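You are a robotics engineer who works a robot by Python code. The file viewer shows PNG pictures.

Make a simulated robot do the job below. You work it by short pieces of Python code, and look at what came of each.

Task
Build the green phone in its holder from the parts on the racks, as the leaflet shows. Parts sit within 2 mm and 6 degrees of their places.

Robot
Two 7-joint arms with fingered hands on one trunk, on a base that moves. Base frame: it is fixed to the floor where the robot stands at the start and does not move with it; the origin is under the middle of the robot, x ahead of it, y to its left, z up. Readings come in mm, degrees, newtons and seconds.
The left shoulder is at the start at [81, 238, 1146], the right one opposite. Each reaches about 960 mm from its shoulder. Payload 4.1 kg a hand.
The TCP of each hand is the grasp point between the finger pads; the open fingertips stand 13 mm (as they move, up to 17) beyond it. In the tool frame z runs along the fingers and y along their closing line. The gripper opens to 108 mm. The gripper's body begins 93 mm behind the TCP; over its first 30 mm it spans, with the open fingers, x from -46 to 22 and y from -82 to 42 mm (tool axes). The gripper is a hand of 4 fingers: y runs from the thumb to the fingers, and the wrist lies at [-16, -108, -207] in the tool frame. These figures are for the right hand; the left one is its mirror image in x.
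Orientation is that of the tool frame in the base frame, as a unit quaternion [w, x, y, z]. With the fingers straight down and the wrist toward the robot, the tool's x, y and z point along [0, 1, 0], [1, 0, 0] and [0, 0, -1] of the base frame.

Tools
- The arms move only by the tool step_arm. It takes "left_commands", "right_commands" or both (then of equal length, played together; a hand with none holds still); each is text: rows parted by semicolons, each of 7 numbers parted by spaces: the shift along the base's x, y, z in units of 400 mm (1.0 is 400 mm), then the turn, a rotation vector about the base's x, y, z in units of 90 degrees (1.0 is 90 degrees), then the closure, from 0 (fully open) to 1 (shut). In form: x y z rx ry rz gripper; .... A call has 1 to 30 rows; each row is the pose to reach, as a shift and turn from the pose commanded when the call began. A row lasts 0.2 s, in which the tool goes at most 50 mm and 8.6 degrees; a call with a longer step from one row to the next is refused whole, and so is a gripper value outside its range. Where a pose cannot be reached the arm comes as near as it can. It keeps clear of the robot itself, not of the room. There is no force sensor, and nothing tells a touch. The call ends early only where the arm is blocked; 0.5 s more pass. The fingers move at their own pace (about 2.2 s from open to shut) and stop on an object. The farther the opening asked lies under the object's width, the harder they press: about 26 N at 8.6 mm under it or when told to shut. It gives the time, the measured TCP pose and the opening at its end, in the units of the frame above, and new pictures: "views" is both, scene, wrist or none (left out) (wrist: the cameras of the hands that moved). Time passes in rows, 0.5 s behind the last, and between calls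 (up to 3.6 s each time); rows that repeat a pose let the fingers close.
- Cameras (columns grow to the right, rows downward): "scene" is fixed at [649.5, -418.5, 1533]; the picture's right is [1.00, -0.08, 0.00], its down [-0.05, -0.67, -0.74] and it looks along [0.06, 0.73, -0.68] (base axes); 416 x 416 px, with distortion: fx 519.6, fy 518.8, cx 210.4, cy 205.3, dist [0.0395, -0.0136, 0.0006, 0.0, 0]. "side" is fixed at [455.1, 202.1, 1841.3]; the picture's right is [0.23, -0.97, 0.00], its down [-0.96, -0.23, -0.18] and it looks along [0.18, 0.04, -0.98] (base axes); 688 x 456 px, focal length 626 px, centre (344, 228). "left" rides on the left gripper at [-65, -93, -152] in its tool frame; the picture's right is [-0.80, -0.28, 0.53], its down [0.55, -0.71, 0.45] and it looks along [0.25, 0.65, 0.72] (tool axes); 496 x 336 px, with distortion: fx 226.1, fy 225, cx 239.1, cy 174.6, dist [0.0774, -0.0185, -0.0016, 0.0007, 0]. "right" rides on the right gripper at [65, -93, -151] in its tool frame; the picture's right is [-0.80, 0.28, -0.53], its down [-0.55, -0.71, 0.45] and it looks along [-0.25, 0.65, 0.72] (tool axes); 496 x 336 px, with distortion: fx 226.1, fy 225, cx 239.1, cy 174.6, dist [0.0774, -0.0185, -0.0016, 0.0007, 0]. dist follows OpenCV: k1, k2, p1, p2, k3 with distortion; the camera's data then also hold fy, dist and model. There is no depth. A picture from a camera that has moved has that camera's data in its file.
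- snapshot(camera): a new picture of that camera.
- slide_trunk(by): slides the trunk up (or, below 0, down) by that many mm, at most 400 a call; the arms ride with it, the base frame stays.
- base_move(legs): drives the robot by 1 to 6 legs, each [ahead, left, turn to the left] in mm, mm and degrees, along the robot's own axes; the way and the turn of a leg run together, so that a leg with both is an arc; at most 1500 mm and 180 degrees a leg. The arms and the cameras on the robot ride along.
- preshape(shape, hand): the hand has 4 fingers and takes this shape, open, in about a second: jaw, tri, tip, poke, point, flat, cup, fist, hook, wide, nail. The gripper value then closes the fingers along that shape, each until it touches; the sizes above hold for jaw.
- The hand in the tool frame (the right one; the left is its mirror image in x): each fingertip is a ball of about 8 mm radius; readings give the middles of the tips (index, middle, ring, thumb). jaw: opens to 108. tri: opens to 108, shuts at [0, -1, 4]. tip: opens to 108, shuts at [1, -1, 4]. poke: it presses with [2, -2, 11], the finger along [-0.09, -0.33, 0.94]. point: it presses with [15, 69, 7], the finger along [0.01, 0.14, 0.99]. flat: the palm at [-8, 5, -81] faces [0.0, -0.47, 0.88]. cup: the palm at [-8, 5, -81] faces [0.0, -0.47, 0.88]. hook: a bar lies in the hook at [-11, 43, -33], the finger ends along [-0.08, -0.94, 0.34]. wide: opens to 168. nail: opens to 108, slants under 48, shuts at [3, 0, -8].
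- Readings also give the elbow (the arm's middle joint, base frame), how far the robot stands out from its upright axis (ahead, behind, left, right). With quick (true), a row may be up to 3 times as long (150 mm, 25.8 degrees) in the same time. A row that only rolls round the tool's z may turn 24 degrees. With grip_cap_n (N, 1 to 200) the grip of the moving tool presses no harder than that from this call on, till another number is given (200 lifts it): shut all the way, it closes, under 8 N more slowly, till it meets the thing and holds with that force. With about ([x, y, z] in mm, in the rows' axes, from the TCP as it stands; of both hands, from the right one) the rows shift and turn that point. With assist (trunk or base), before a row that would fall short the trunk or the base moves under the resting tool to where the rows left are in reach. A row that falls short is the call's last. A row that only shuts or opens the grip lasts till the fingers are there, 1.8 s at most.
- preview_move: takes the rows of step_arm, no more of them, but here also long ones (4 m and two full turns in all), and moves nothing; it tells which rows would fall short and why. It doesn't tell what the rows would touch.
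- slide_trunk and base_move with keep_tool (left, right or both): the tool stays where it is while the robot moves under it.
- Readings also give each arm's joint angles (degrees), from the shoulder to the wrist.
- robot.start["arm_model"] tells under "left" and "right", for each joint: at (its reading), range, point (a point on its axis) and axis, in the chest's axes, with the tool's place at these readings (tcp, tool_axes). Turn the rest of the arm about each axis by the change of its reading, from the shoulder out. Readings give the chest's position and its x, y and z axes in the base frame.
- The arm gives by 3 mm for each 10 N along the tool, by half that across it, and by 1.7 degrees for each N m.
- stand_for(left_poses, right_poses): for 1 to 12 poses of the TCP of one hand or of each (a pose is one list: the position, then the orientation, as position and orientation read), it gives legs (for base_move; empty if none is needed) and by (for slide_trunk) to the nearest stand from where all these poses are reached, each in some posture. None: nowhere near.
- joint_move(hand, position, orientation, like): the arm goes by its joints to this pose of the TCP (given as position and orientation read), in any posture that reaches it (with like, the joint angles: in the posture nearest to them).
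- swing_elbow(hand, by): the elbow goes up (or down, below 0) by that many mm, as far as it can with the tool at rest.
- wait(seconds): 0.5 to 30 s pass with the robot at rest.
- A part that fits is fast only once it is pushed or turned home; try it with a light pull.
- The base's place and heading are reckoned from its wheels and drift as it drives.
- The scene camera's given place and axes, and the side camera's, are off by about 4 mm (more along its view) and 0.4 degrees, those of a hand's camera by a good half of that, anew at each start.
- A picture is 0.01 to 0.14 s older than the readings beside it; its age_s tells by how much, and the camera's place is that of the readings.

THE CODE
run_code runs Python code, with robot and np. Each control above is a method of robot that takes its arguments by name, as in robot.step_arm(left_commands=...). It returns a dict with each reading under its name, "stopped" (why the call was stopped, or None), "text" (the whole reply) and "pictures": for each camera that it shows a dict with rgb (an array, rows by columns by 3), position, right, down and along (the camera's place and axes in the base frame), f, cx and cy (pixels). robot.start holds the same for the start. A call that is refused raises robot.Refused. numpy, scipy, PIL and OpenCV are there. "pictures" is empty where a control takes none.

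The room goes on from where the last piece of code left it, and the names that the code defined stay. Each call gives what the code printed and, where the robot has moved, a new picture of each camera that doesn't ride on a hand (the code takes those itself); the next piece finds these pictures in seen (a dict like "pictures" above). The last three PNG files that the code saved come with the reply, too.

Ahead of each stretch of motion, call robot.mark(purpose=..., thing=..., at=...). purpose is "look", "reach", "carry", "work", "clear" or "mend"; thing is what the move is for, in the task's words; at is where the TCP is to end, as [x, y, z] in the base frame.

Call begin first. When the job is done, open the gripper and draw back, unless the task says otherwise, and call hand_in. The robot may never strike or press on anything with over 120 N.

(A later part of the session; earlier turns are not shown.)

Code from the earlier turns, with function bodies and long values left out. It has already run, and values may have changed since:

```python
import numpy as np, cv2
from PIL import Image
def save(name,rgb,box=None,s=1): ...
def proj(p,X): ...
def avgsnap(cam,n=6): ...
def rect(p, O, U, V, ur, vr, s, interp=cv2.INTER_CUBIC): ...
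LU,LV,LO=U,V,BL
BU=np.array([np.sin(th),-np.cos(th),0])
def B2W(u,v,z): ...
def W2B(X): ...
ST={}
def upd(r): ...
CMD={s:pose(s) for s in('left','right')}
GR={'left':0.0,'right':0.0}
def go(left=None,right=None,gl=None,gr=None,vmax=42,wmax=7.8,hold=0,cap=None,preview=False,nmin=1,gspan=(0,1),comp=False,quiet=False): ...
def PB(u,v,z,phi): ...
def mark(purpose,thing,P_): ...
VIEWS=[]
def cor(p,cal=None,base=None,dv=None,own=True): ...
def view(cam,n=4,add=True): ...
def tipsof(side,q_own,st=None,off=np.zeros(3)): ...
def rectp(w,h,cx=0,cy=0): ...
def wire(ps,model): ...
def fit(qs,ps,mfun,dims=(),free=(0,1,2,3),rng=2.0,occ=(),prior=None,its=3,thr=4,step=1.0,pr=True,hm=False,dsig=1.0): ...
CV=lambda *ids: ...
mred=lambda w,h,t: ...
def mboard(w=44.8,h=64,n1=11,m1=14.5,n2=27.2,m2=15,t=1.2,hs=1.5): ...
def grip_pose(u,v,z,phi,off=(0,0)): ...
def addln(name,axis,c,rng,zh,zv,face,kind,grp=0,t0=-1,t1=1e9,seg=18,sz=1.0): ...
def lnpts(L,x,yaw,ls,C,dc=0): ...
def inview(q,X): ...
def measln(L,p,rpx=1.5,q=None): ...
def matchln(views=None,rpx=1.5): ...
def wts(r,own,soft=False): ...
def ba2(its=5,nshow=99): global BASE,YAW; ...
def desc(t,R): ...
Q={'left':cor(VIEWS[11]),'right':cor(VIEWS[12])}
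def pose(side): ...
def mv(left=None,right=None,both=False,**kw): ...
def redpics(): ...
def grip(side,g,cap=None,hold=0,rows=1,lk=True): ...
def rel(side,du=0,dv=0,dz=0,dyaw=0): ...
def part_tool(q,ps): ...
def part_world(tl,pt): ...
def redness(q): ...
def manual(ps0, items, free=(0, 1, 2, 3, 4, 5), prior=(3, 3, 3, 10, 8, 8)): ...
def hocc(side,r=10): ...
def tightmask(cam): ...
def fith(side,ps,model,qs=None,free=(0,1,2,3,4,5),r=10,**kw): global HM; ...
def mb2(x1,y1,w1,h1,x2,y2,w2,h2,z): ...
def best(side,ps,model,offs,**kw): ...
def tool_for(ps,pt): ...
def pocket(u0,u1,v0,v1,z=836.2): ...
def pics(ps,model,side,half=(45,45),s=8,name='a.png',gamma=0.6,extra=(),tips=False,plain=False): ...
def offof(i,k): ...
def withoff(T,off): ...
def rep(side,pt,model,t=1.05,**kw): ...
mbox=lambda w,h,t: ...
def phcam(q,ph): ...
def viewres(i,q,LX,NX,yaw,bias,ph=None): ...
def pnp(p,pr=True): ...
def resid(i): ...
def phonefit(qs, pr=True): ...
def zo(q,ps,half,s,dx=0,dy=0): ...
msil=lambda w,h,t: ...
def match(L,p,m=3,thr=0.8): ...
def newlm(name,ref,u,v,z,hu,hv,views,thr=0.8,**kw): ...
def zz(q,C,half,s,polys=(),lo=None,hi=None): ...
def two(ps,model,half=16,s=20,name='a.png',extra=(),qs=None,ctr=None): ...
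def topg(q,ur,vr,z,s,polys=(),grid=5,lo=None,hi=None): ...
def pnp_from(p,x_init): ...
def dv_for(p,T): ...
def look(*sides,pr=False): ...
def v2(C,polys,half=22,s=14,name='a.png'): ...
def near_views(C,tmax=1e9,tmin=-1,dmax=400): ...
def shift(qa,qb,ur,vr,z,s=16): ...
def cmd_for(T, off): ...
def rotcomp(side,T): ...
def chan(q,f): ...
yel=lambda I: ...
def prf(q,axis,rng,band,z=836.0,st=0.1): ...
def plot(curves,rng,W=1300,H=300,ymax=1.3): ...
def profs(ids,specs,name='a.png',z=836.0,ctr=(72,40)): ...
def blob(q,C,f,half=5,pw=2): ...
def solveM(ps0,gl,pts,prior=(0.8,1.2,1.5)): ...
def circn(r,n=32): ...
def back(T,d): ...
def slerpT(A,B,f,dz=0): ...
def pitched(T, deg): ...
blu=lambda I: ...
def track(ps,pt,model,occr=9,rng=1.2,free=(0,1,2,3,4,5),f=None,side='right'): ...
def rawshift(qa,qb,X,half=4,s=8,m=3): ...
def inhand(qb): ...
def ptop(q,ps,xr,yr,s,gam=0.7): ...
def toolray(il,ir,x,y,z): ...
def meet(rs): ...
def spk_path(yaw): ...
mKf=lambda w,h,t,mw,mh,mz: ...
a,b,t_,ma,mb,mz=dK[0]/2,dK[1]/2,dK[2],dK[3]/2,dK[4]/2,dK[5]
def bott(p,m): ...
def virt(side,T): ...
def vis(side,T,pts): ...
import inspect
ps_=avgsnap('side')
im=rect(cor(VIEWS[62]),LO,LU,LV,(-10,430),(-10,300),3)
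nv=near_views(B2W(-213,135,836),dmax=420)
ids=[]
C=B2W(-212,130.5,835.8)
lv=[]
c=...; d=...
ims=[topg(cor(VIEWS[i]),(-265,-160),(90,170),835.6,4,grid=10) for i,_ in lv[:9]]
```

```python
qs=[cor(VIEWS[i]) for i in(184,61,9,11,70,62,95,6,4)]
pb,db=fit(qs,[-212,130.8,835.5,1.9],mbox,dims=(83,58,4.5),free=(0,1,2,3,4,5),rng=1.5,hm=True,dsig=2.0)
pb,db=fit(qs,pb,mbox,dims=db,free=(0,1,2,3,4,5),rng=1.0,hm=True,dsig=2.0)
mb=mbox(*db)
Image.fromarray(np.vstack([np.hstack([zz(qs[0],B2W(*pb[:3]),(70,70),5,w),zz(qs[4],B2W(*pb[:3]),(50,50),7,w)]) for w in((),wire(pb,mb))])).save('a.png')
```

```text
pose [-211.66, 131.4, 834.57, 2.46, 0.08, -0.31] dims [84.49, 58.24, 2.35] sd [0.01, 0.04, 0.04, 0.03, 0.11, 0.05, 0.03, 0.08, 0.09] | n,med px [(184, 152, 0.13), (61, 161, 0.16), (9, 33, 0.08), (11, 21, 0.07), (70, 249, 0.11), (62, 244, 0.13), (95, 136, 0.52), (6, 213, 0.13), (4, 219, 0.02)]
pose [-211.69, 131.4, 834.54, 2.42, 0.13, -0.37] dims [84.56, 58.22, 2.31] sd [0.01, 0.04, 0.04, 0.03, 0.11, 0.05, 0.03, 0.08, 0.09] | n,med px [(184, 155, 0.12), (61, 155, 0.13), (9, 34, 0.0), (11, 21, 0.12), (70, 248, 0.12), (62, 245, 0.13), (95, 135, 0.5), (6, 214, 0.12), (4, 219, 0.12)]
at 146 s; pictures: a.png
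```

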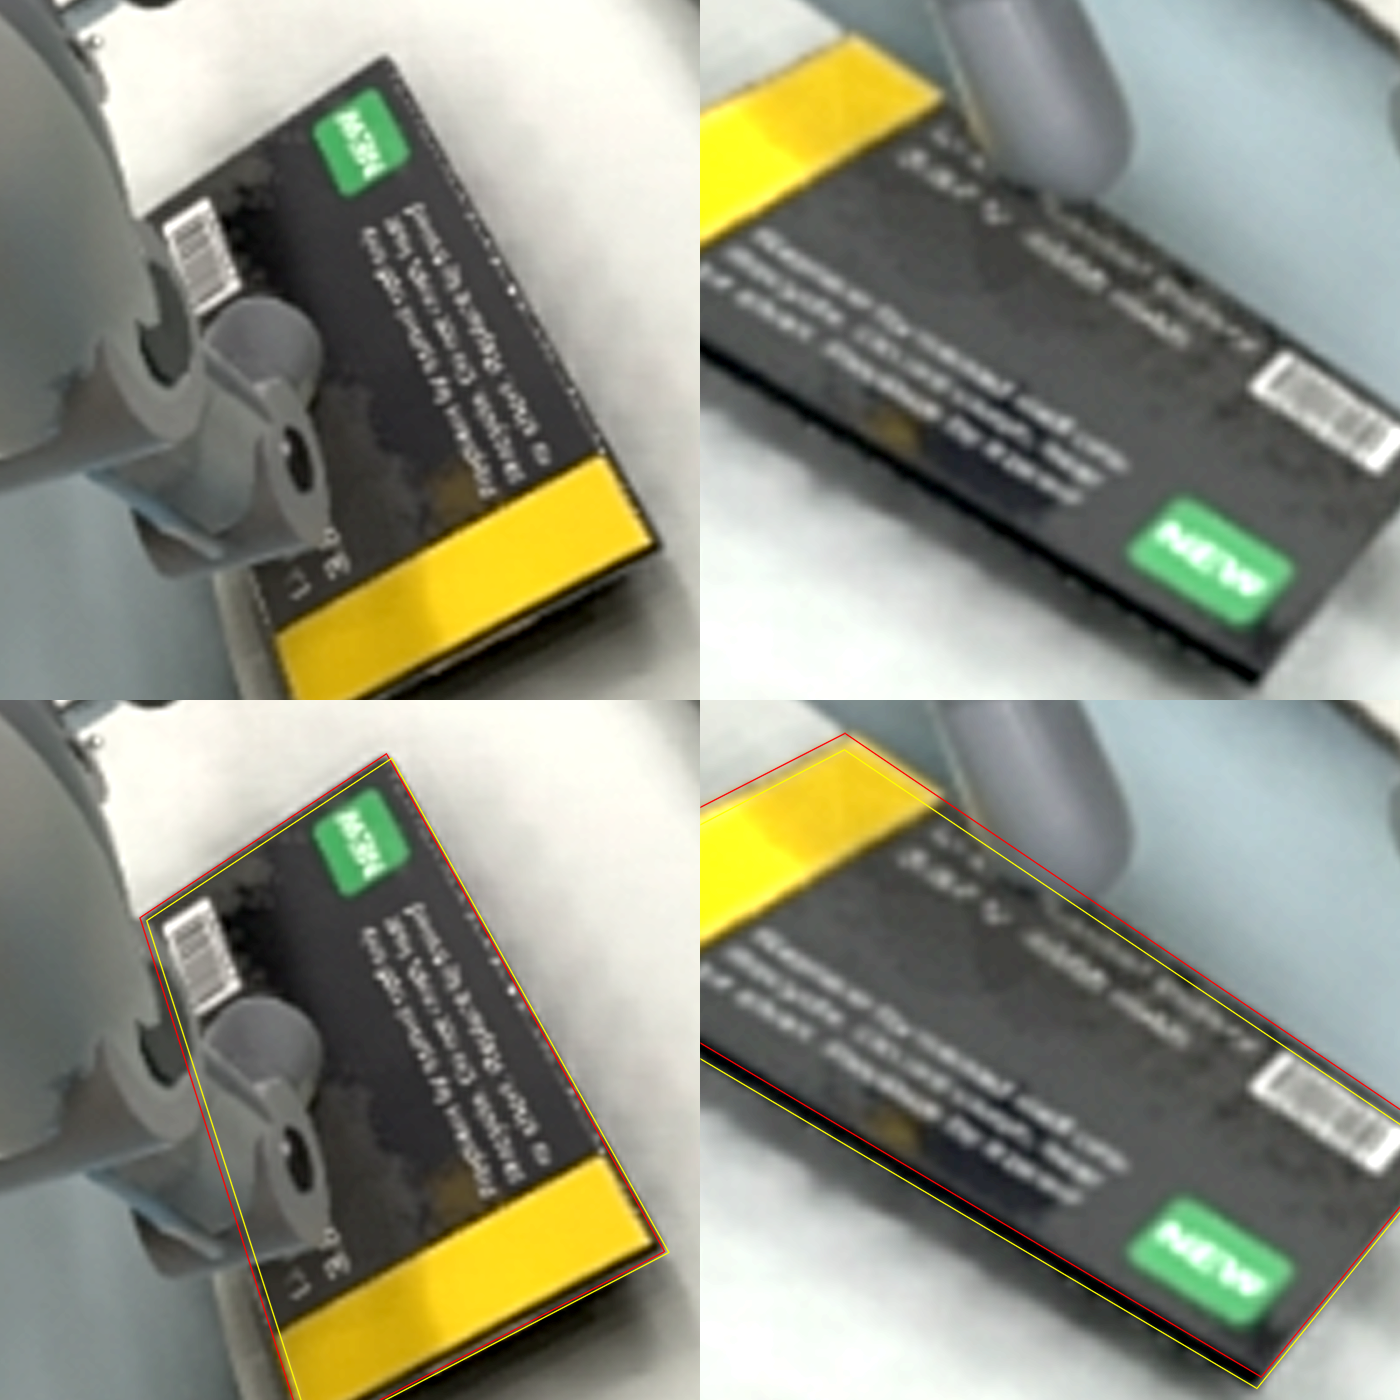

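```python
def mfe(y0,y1,yh,bx,by,bw,bh,nx,ny,nw,nh):
    return [(rectp(y1-y0,yh,(y0+y1)/2,0),0,0),(rectp(bw,bh,bx,by),0,0),(rectp(nw,nh,nx,ny),0,0)]
pf,df=fit(qs,[-211.7,130.9,835.3,2.2],mfe,dims=(-41,-30,57,28,20,19,11.5,29.5,-17,15,14.5),free=(2,3,4,5),rng=1.5,hm=True,dsig=2.0)
pf,df=fit(qs,pf,mfe,dims=df,free=(1,2,3,4,5),rng=1.0,hm=True,dsig=2.0)
rows=[]
for q in(qs[0],qs[2],qs[4]):
    im=np.ascontiguousarray(ptop(q,pf,(-48,48),(-35,35),7,gam=0.55))
    for x in(-42,-41,41,42): cv2.line(im,(int((x+48)*7),200),(int((x+48)*7),280),(255,0,0),1)
    for x in(-42,-41,41,42): cv2.line(im,(int((x+48)*7),400),(int((x+48)*7),420),(255,0,0),1)
    for y in(-29,-28,28,29): cv2.line(im,(560,int((35-y)*7)),(600,int((35-y)*7)),(255,0,0),1);cv2.line(im,(150,int((35-y)*7)),(190,int((35-y)*7)),(255,0,0),1)
    rows.append(im)
rows.append(ptop(qs[7],pf,(-48,48),(-35,35),7,gam=0.55))
Image.fromarray(np.vstack([np.hstack(rows[:2]),np.hstack(rows[2:])])).save('a.png')
```

```text
pose [-211.7, 130.9, 835.62, 2.07, 1.16, -0.54] dims [-40.82, -29.57, 55.84, 28.21, 19.42, 18.93, 11.12, 30.11, -16.65, 14.93, 14.03] sd [0.04, 0.05, 0.11, 0.06, 0.02, 0.02, 0.11, 0.05, 0.09, 0.09, 0.1, 0.03, 0.05, 0.06, 0.06] | n,med px [(184, 146, 0.14), (61, 145, 0.13), (9, 11, 0.05), (70, 223, 0.14), (62, 225, 0.13), (95, 124, 0.64), (6, 232, 0.12), (4, 192, 0.12)]
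pose [-211.7, 131.8, 835.47, 2.49, 0.48, -0.65] dims [-40.91, -29.69, 56.66, 28.26, 18.66, 18.98, 11.32, 29.95, -17.81, 14.9, 14.1] sd [0.06, 0.04, 0.05, 0.1, 0.06, 0.02, 0.02, 0.12, 0.05, 0.1, 0.09, 0.1, 0.04, 0.09, 0.06, 0.06] | n,med px [(184, 146, 0.11), (61, 147, 0.14), (9, 11, 0.11), (70, 228, 0.12), (62, 227, 0.12), (95, 135, 0.63), (6, 235, 0.13), (4, 191, 0.12)]
at 146 s; pictures: a.png
```

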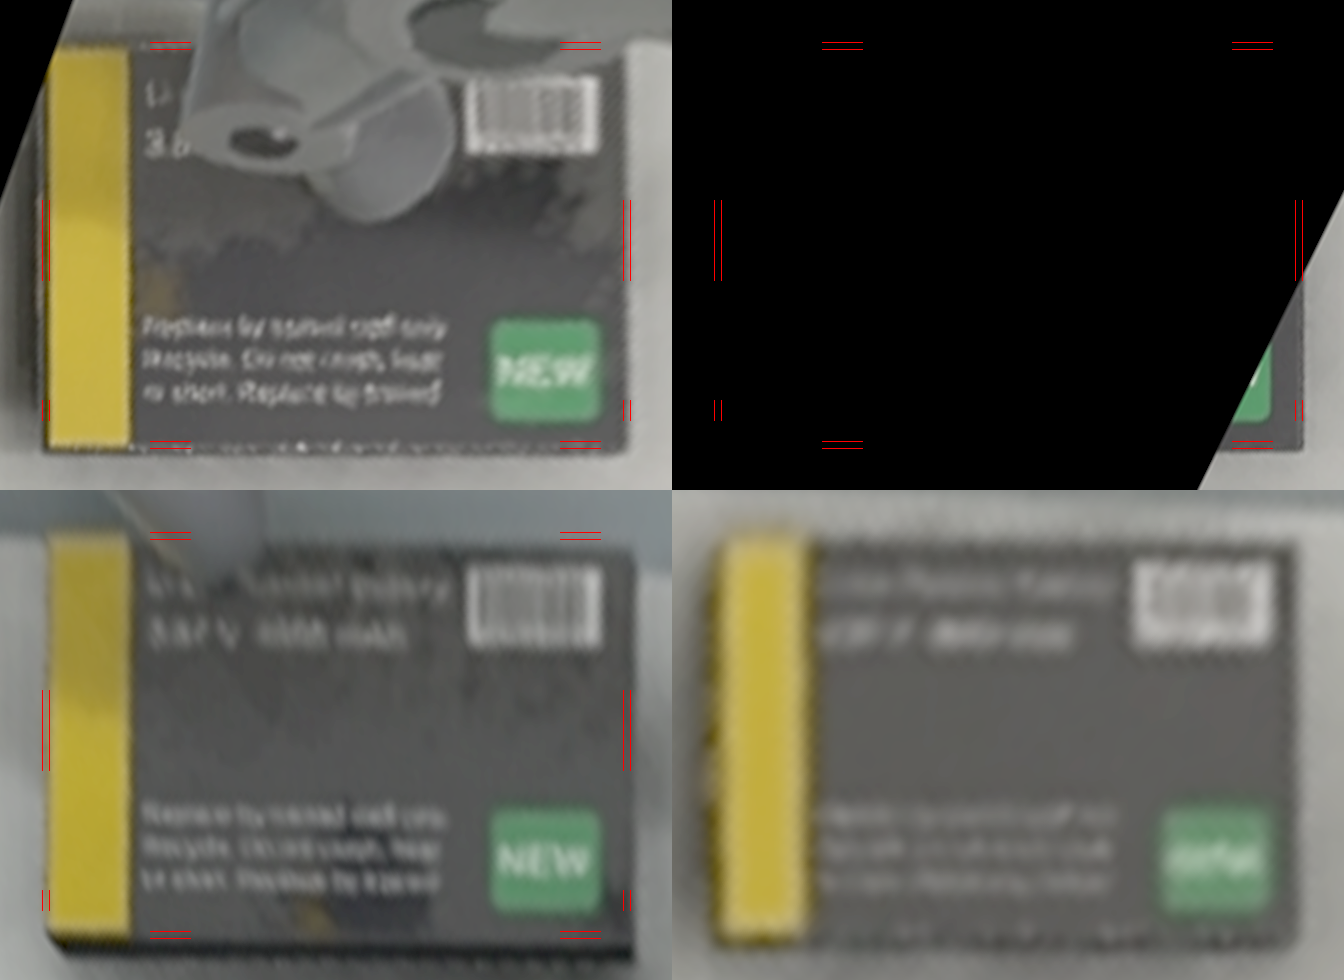

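```python
TW=PB(150,40,880,25)
print(vis('right',TW,[(-25,3,838),(-25,62,838),(59,3,838),(59,62,838),(72,38,838),(171,154,832),(210,62,832)]))
W=[rel('right',dz=10),rel('right',du=6,dv=2,dz=22),TW]
go(right=W,preview=True)
mark('clear','speaker',TW)
r=go(right=W,quiet=True)
mark('reach','battery',PB(-211.7,131.2,848,-88))
r=upd(robot.preshape(shape='tri',hand='left')); GR['left']=0
print(r['text'])
look('left','right')
Image.fromarray(np.vstack([Q['left']['rgb'],Q['right']['rgb']])).resize((992,1344),Image.BICUBIC).save('b.png')
```

```text
([130.0, -71.0, 1033.0], [[58, 97], [125, 89], [118, 176], [174, 153], [162, 172], None, None])
8 rows every row is in reach
right fingertips at the last pose, as now bent (base frame): [[706.0, 136.0, 887.0], [697.0, 110.0, 932.0], [708.0, 96.0, 940.0], [678.0, 103.0, 889.0]]
clock: 149.1
left_position: [650.0, 456.6, 863.6]
left_orientation: [0.003, 0.98, 0.2, 0.001]
left_opening: 101.4
left_shape: tri
left_fingertips: [[-8.8, 59.9, 3.9], [10.0, 57.6, 4.6], [26.4, -7.6, -59.8], [7.2, -58.5, 1.8]]
left_joint angles: [49.1, 45.8, -31.9, 94.5, 92.8, -83.4, -44.8]
left_elbow: [268.0, 588.8, 997.1]
right_position: [692.8, 119.2, 879.6]
right_orientation: [0.002, 0.359, 0.933, 0.001]
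right_opening: 26.6
right_shape: nail
right_fingertips: [[0.9, 21.1, -6.8], [-9.5, -3.9, -51.6], [-26.8, -7.2, -59.9], [-0.1, -22.4, -8.7]]
right_joint angles: [108.3, 58.7, -116.0, 118.0, -124.7, 37.1, -101.3]
right_elbow: [642.4, -214.4, 1313.3]
trunk travel left (down, up): [-646.0, 294.0]
robot x, y, heading: [120.8, 22.9, 23.1]
stands out: [727.0, 289.0, 536.0, 520.0]
chest position: [136.0, 21.3, 1138.4]
chest axes: [[0.9184, 0.3955, -0.0128], [-0.3954, 0.9185, 0.0081], [0.015, -0.0024, 0.9999]]
#186 left [-180.75, 130.58, 864.46] yaw -89.92 tilt -0.03 -0.27 | true-cmd [-3.9, -0.55, -0.87] open 101.4 [-8.8, 59.9, 3.9] [7.2, -58.5, 1.8] [n 61 med 0.07 sd 0.14 ph [-0.12, -0.44, -0.1]]
#187 right [148.17, 38.17, 879.42] yaw 24.73 tilt 0.27 -0.14 | true-cmd [-1.83, -1.83, -0.58] open 26.6 [0.9, 21.1, -6.8] [-0.1, -22.4, -8.7] [n 59 med 0.07 sd 0.18 ph [-0.27, -0.82, -0.23]]
at 149 s; pictures: scene, side, b.png
```

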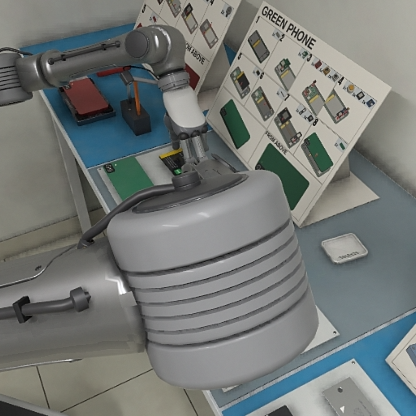

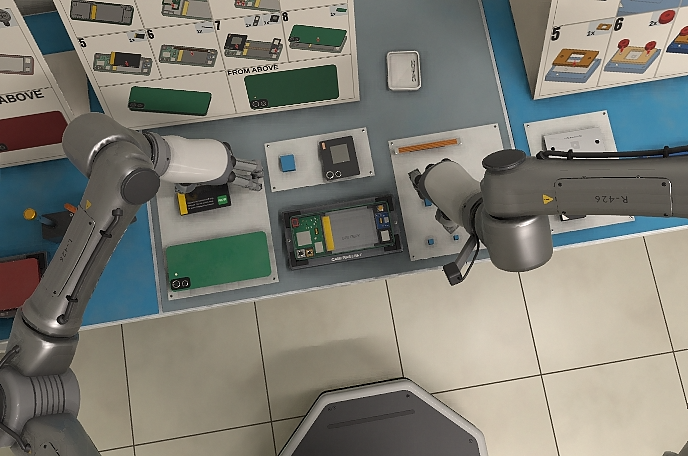

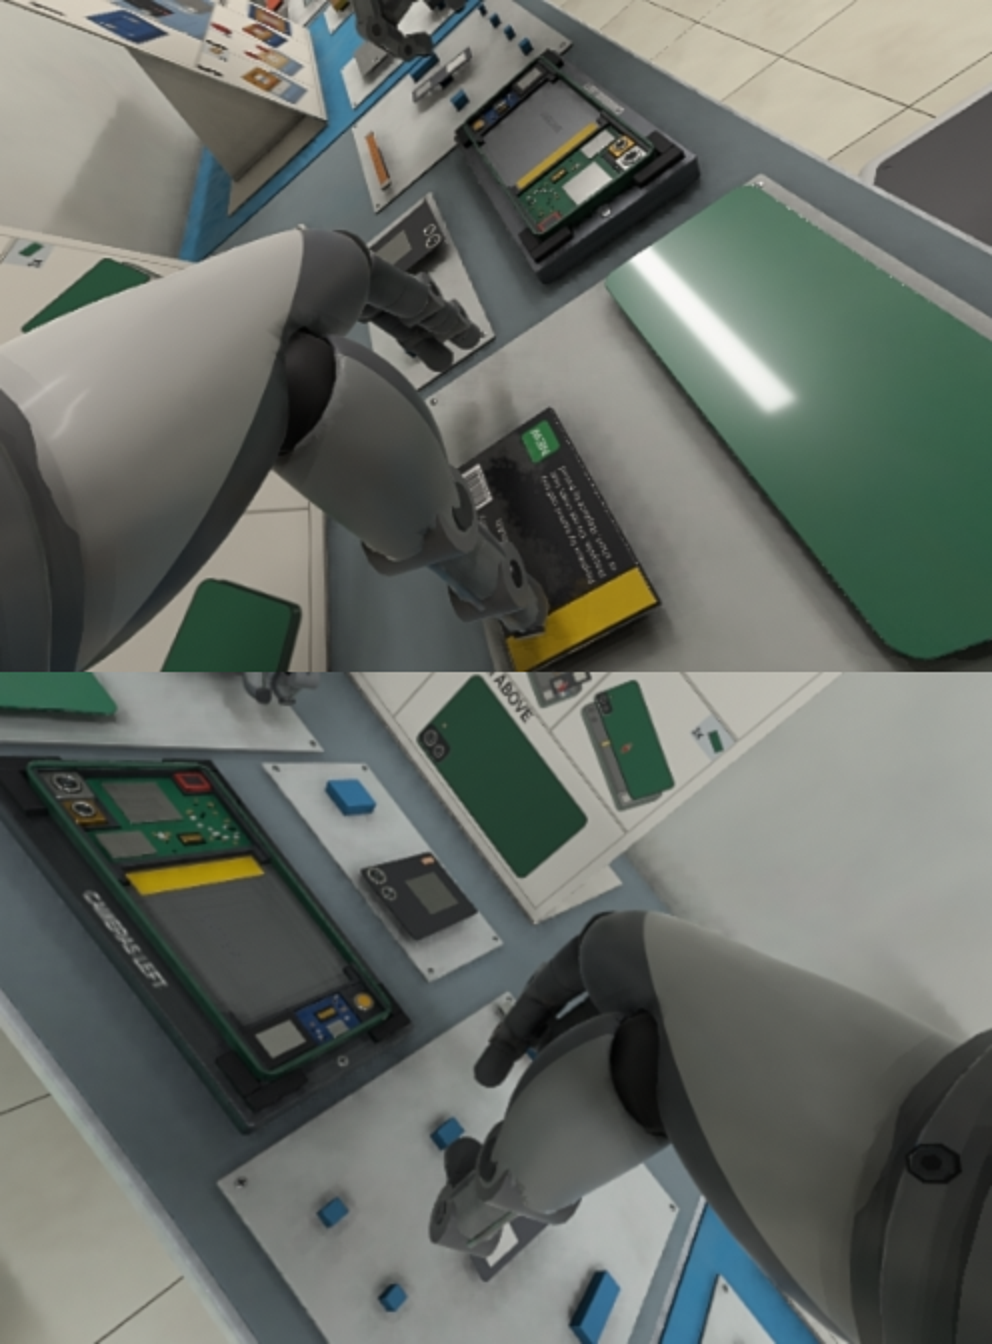

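```python
q=Q['right']
Image.fromarray(np.vstack([topg(q,(-85,95),(-12,78),837,7.5,grid=10),topg(Q['left'],(-85,95),(-12,78),837,7.5,grid=10)])).save('a.png')
Image.fromarray(zz(q,B2W(70,33,838),(45,35),15)).save('b.png')
```

```text
at 149 s; pictures: a.png, b.png
```

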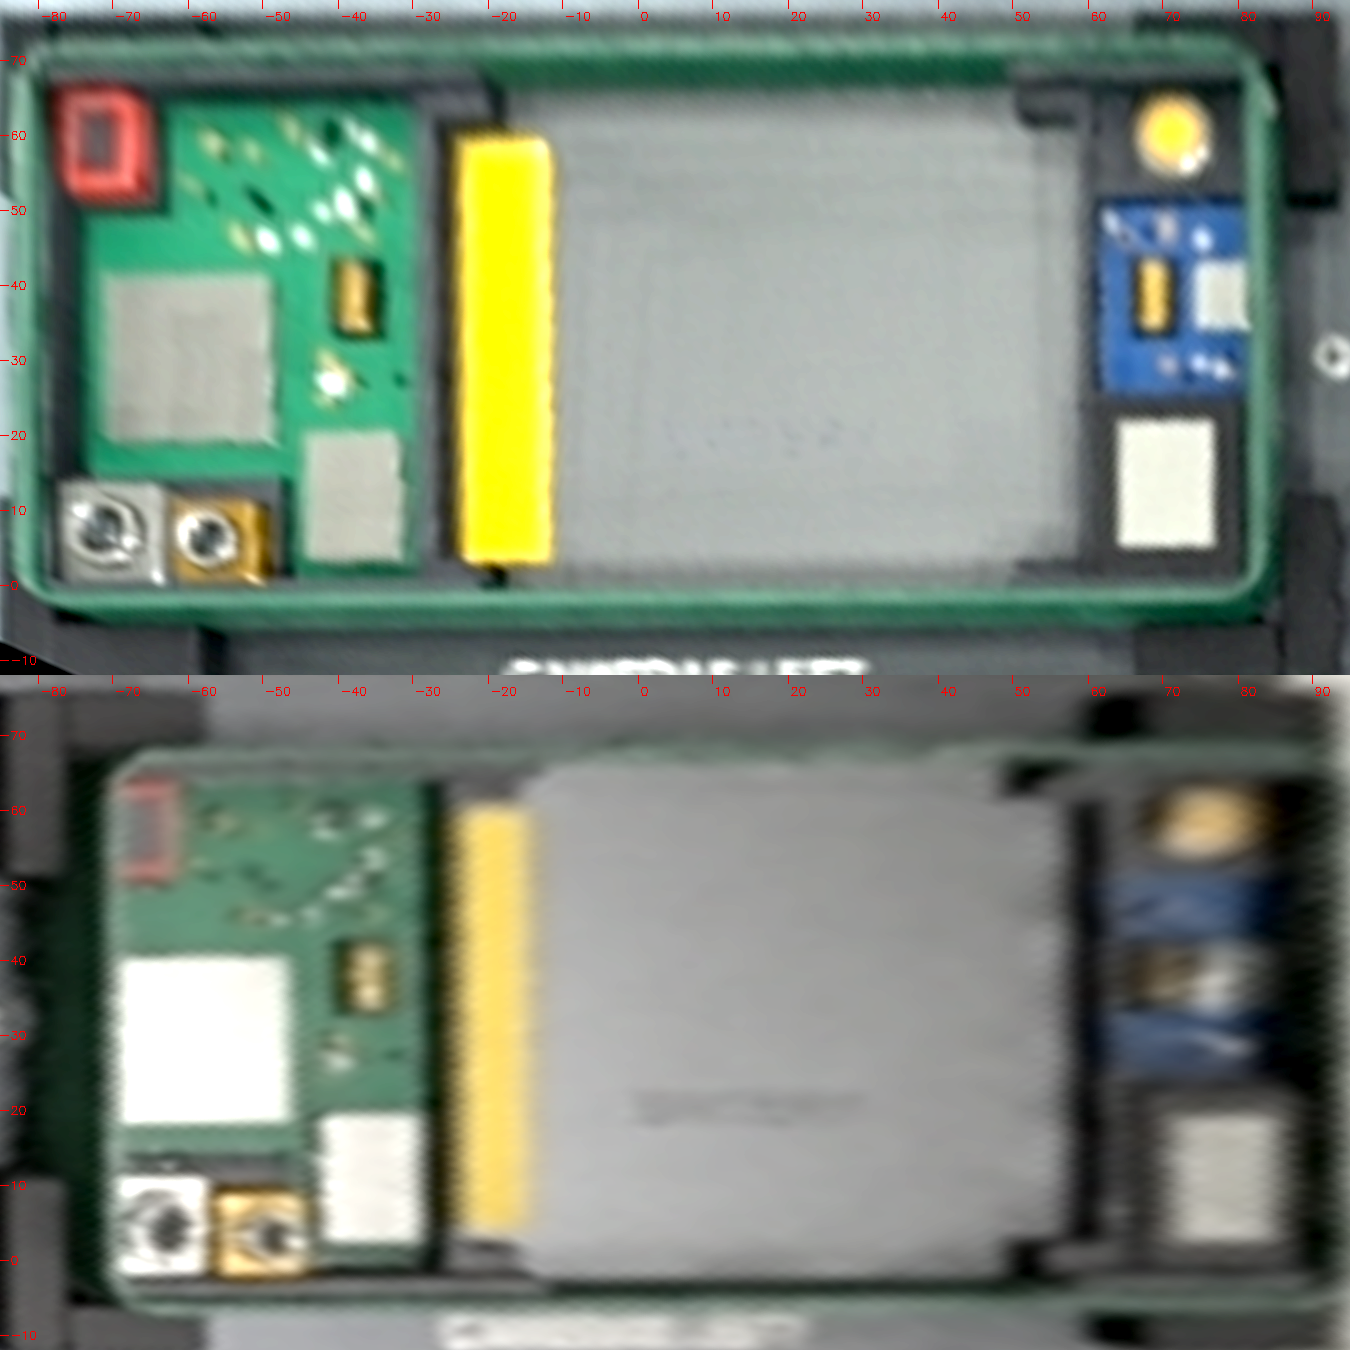

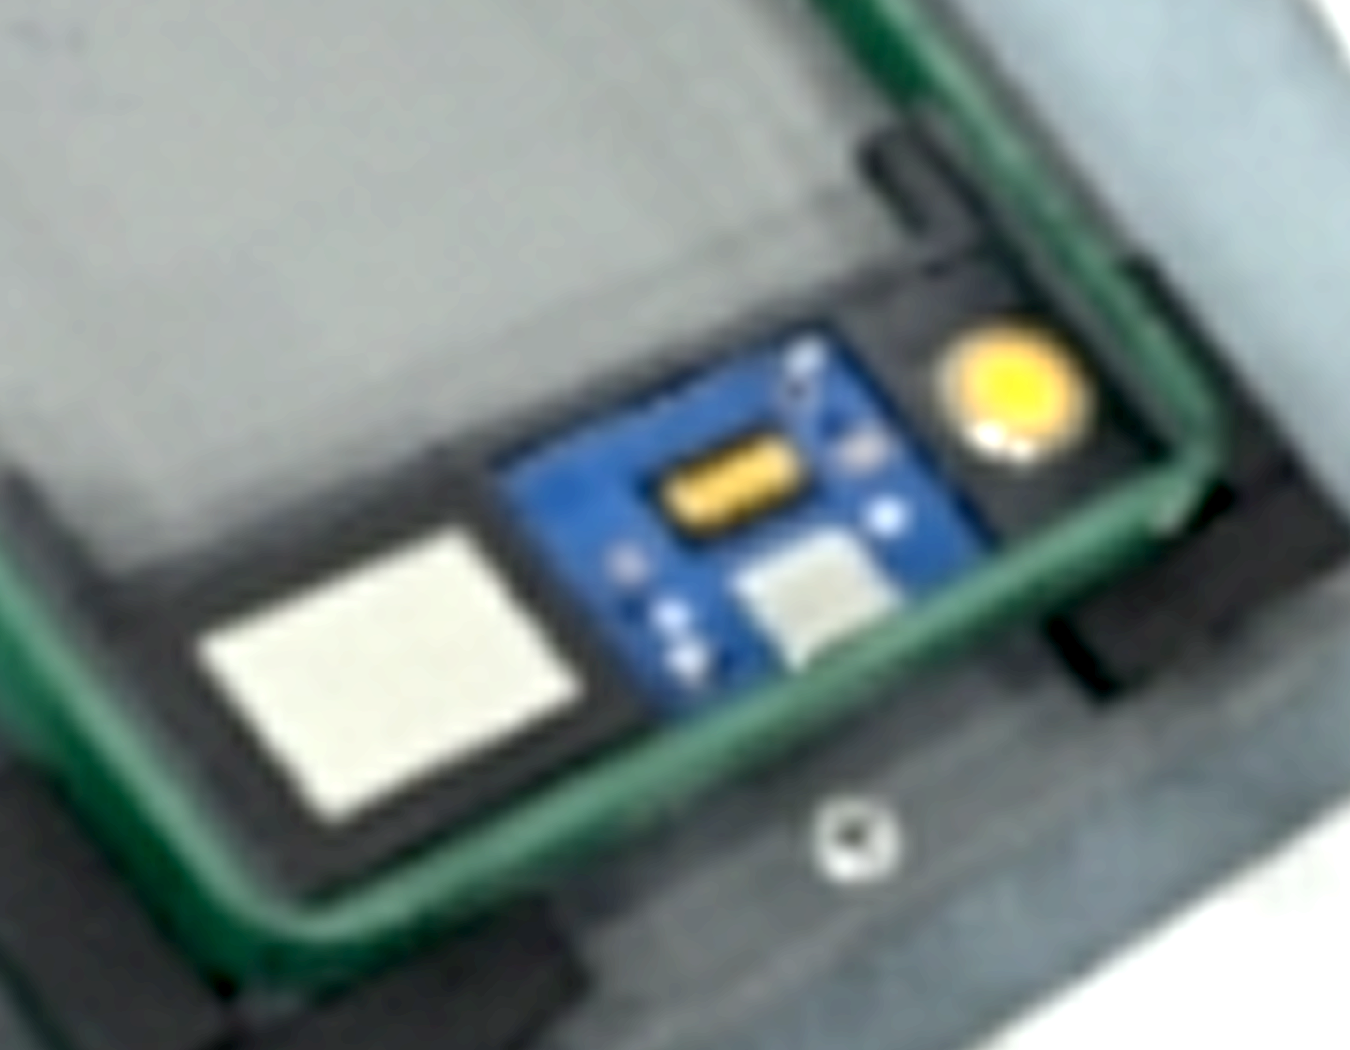

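```python
print([(i,W2B(cor(VIEWS[i])['position']).round().tolist(),VIEWS[i]['t']) for i in range(150,188) if VIEWS[i]['cam']=='right'])
profs([187,186,185,183],[('v',(54,72),(52.5,56.5)),('v',(-6,12),(52.5,56.5)),('u',(50,68),(8,20)),('u',(50,68),(28,48))],'a.png',ctr=(55,32))
profs([187,186,185,183],[('v',(54,72),(-22,-18)),('v',(-6,12),(-22,-18)),('u',(-34,-8),(10,25)),('u',(-34,-8),(40,55))],'b.png',ctr=(-20,32))
```

```text
[(150, [12.0, -46.0, 938.0], 121.1), (152, [78.0, -54.0, 982.0], 123.1), (154, [72.0, -58.0, 976.0], 124.2), (156, [72.0, -58.0, 976.0], 124.9), (158, [73.0, -58.0, 1000.0], 126.7), (160, [10.0, -67.0, 996.0], 128.6), (162, [10.0, -68.0, 993.0], 129.5), (164, [10.0, -67.0, 991.0], 130.4), (166, [10.0, -67.0, 990.0], 131.8), (168, [296.0, -85.0, 980.0], 135.4), (170, [296.0, -89.0, 973.0], 136.8), (171, [296.0, -88.0, 974.0], 137.4), (173, [296.0, -90.0, 998.0], 139.0), (175, [40.0, -69.0, 1021.0], 142.0), (177, [40.0, -68.0, 1017.0], 142.8), (179, [39.0, -68.0, 1015.0], 143.5), (181, [38.0, -68.0, 1016.0], 144.2), (183, [38.0, -67.0, 1016.0], 145.5), (185, [37.0, -67.0, 1016.0], 145.5), (187, [128.0, -74.0, 1032.0], 149.1)]
at 149 s; pictures: a.png, b.png
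```

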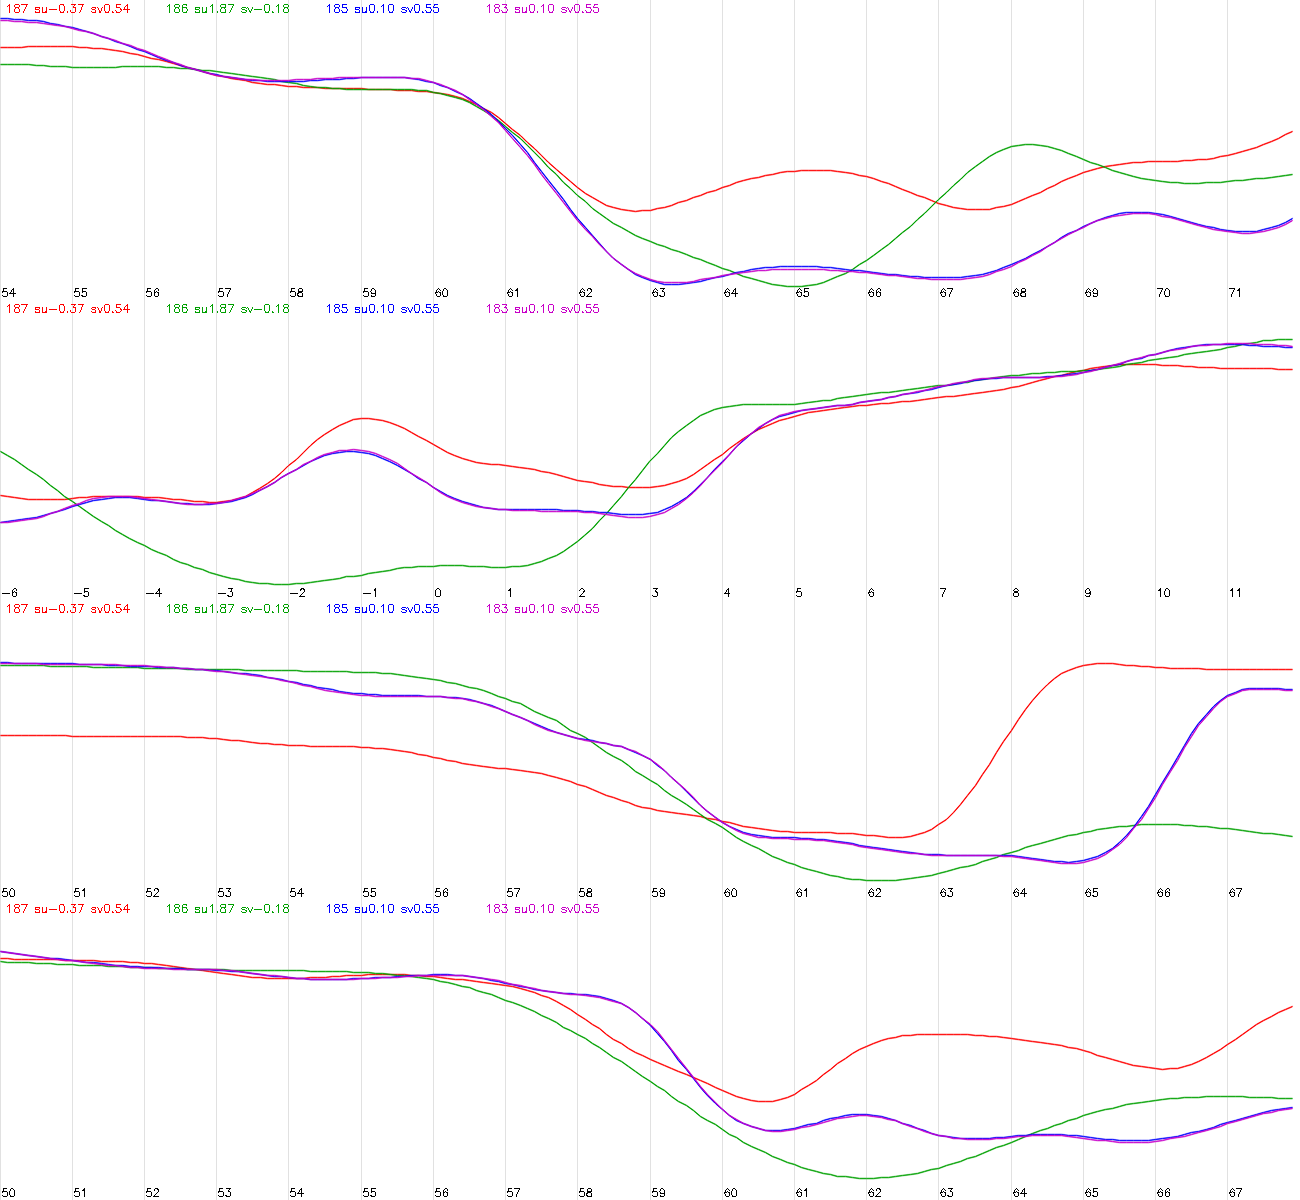

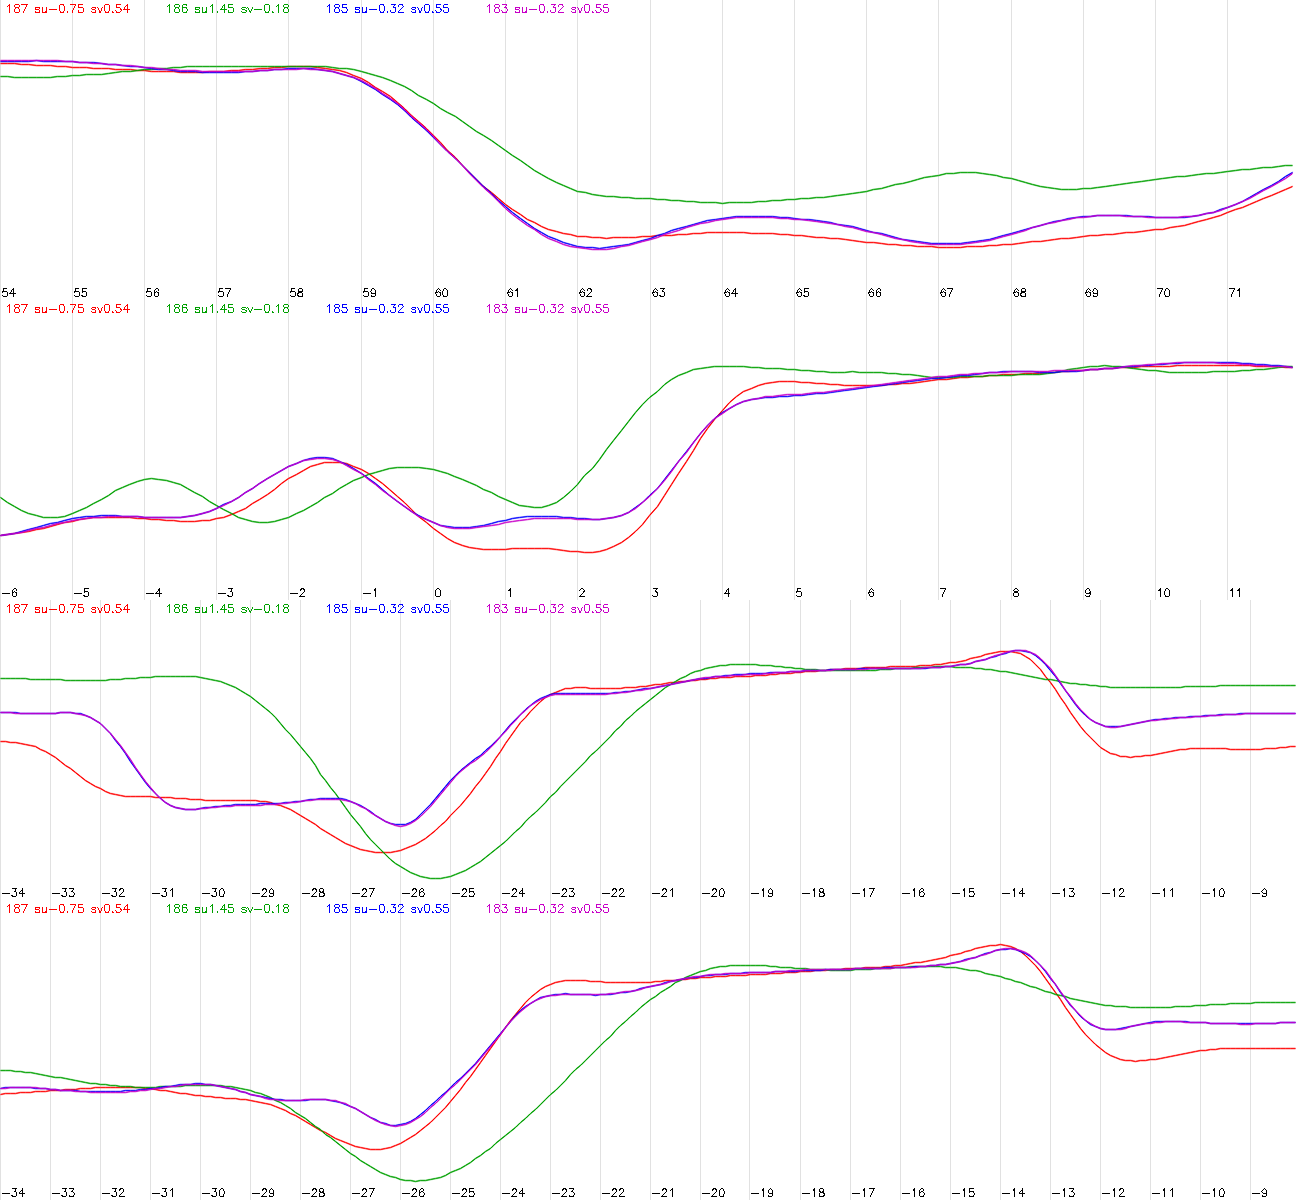

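```python
q=Q['left']; print(ST['left_fingertips'])
T=tipsof('left',q,off=np.zeros(3)); print([W2B(x).round(1).tolist() for x in T])
def ball(q,C,r=8):
    d=C-q['position']; d/=np.linalg.norm(d); a=np.cross(d,[0,0,1.]); a/=np.linalg.norm(a); b=np.cross(d,a)
    return np.array([C+r*(a*np.cos(t)+b*np.sin(t)) for t in np.linspace(0,2*np.pi,36,endpoint=False)])
sd_=cor(avgsnap('side')); sc_=cor(avgsnap('scene'))
T2=tipsof('left',q,off=np.array([1,2,3.]))
def bl(qq): return [(ball(qq,T[k]),(255,0,0)) for k in(0,1,3)]+[(ball(qq,T2[k]),(0,255,255)) for k in(0,1,3)]
a=zz(q,(T[0]+T[1])/2,30,11,bl(q)); b=zz(q,T[3],30,11,bl(q))
c=zz(Q['right'],(T[0]+T[1])/2,22,15,bl(Q['right'])); d=zz(sc_,q['tool'][0],30,11,bl(sc_))
Image.fromarray(np.vstack([np.hstack([a,b]),np.hstack([c,d])])).save('a.png')
```

```text
[[-8.8, 59.9, 3.9], [10.0, 57.6, 4.6], [26.4, -7.6, -59.8], [7.2, -58.5, 1.8]]
[[-120.8, 121.9, 860.8], [-123.1, 140.7, 860.1], [-188.7, 157.0, 924.2], [-239.3, 137.7, 862.4]]
Traceback (most recent call last):
  File "code185", line 6, in <module>
    sd_=cor(avgsnap('side')); sc_=cor(avgsnap('scene'))
  File "code14", line 25, in cor
    cal=CAL[p['cam']] if cal is None else cal; base=BASE if base is None else base
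            ~^^^^^^^
KeyError: 'cam'
at 149 s; pictures: none, as the robot has not moved
```

```python
def fx(cam,n=6):
    p=view(cam,n=n,add=False); return cor(p,dv=np.zeros(6))
sd_=fx('side'); sc_=fx('scene')
T2=tipsof('left',q,off=np.array([1,2,3.]))
def bl(qq): return [(ball(qq,T[k]),(255,0,0)) for k in(0,1,3)]+[(ball(qq,T2[k]),(0,255,255)) for k in(0,1,3)]
a=zz(q,(T[0]+T[1])/2,30,11,bl(q)); b=zz(q,T[3],30,11,bl(q))
c=zz(Q['right'],(T[0]+T[1])/2,22,15,bl(Q['right'])); d=zz(sc_,q['tool'][0],30,11,bl(sc_))
Image.fromarray(np.vstack([np.hstack([a,b]),np.hstack([c,d])])).save('a.png')
```

```text
at 149 s; pictures: a.png
```

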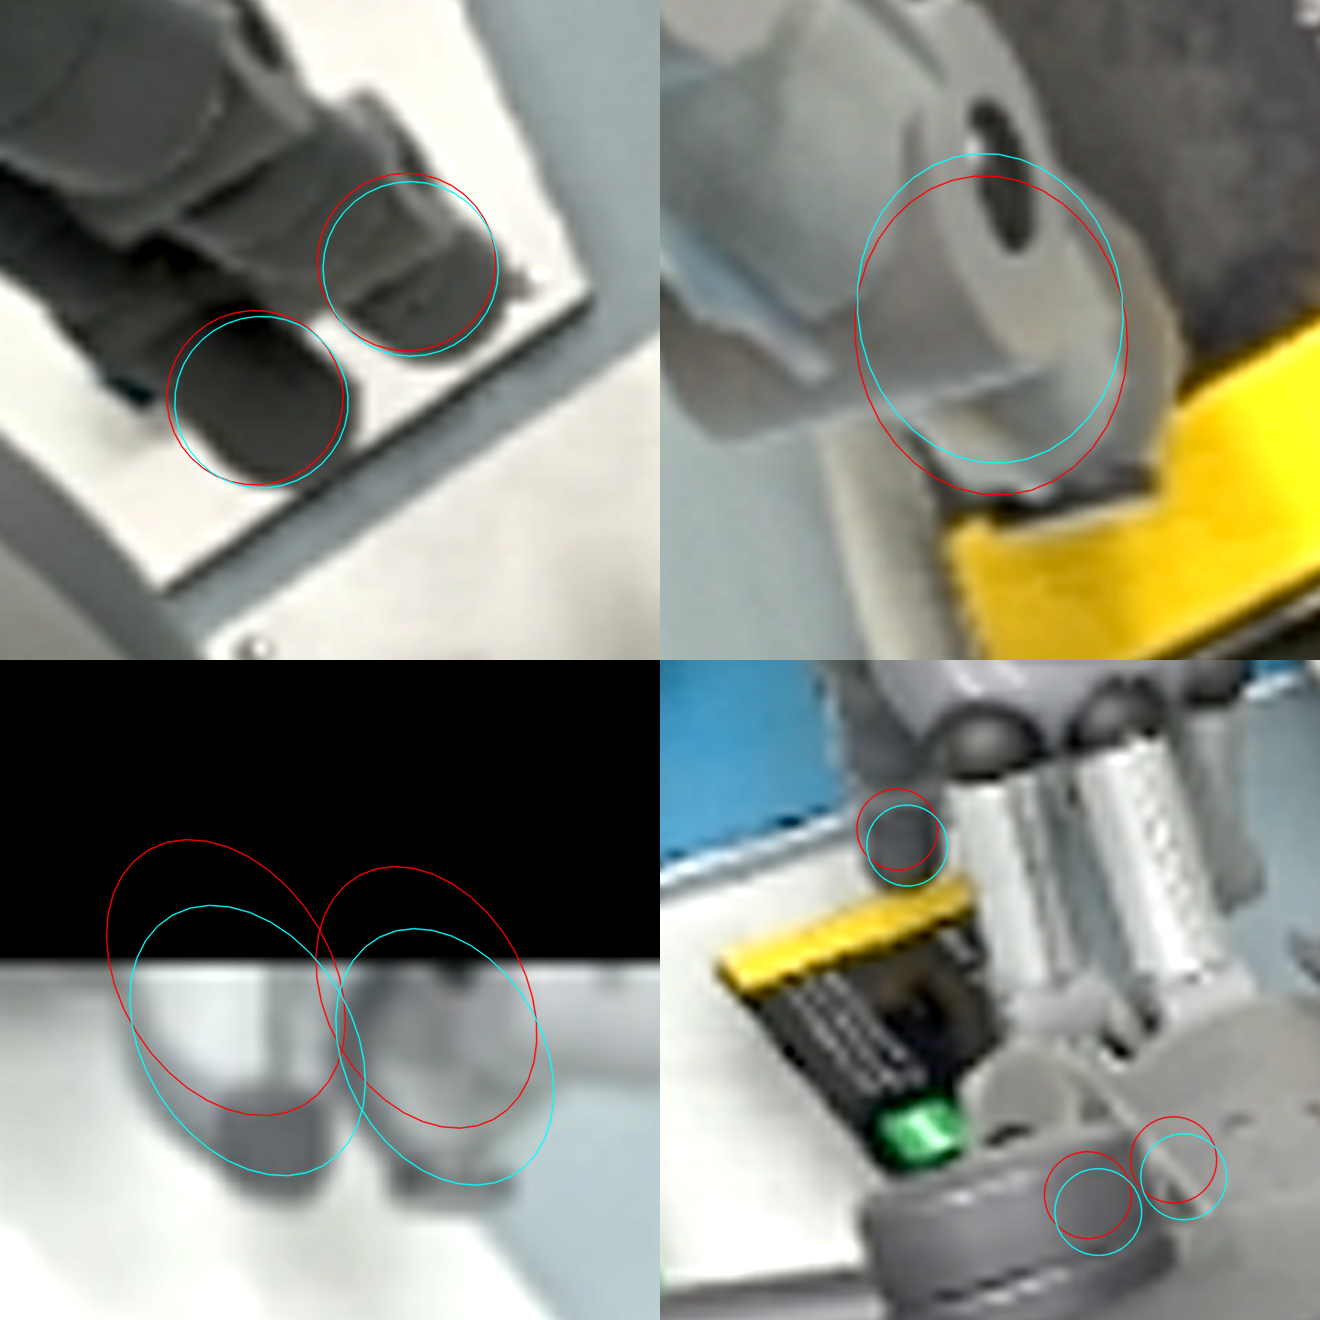

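```python
pbat=np.array([-211.65,131.2,835.4,2.3,0,0]); mbat=mbox(83.3,57.5,4.4)
G=pitched(grip_pose(pbat[0],pbat[1],843.4,-90+pbat[3],(1.0,2.0)),1.4); print(desc(*G))
off=W2B(Q['left']['tool'][0])-W2B(CMD['left'][0]); off=np.array([off[0]+0.5,off[1],off[2]])
W=[(G[0]+9*BU+[0,0,17],G[1]),(G[0]+[0,0,9],G[1]),G]
W=[rotcomp('left',cmd_for(w,off)) for w in W]
go(left=W,gl=0.08,preview=True)
mark('reach','battery',G)
r=mv(left=W,gl=0.08,comp=False,vmax=25,both=True)
q=Q['left']; print(ST['left_fingertips']); T2=tipsof('left',q,off=np.array([1,2,3.])); print([W2B(x).round(1).tolist() for x in T2])
Image.fromarray(zz(q,B2W(*pbat[:3]),(110,100),6,wire(pbat,mbat)+[(ball(q,T2[k]),(0,255,255)) for k in(0,1,3)])).save('a.png')
```

```text
[-213.61, 130.12, 843.4] yaw -87.70 tilt 0.06 -1.40
4 rows every row is in reach
left fingertips at the last pose, as now bent (base frame): [[653.0, 427.0, 841.0], [670.0, 436.0, 841.0], [656.0, 506.0, 903.0], [616.0, 543.0, 840.0]]
#188 left [-212.88, 129.24, 844.32] yaw -88.07 tilt -0.17 -1.30 | true-cmd [-2.68, -1.43, 0.06] open 99.8 [-8.9, 56.9, 4.2] [6.7, -56.9, 4.2] [n 56 med 0.08 sd 0.13 ph [0.48, -0.15, 0.03]]
#189 right [148.29, 38.24, 879.32] yaw 24.71 tilt 0.26 -0.16 | true-cmd [-1.71, -1.76, -0.68] open 26.6 [0.9, 21.1, -6.8] [-0.1, -22.4, -8.7] [n 59 med 0.06 sd 0.18 ph [-0.24, -0.21, -0.04]]
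[[-8.9, 56.9, 4.2], [10.0, 57.6, 4.6], [27.4, -7.2, -58.5], [6.7, -56.9, 4.2]]
[[-153.6, 123.3, 838.5], [-153.5, 142.2, 838.0], [-220.3, 157.6, 899.6], [-267.8, 135.1, 835.9]]
at 150 s; pictures: scene, side, a.png
```

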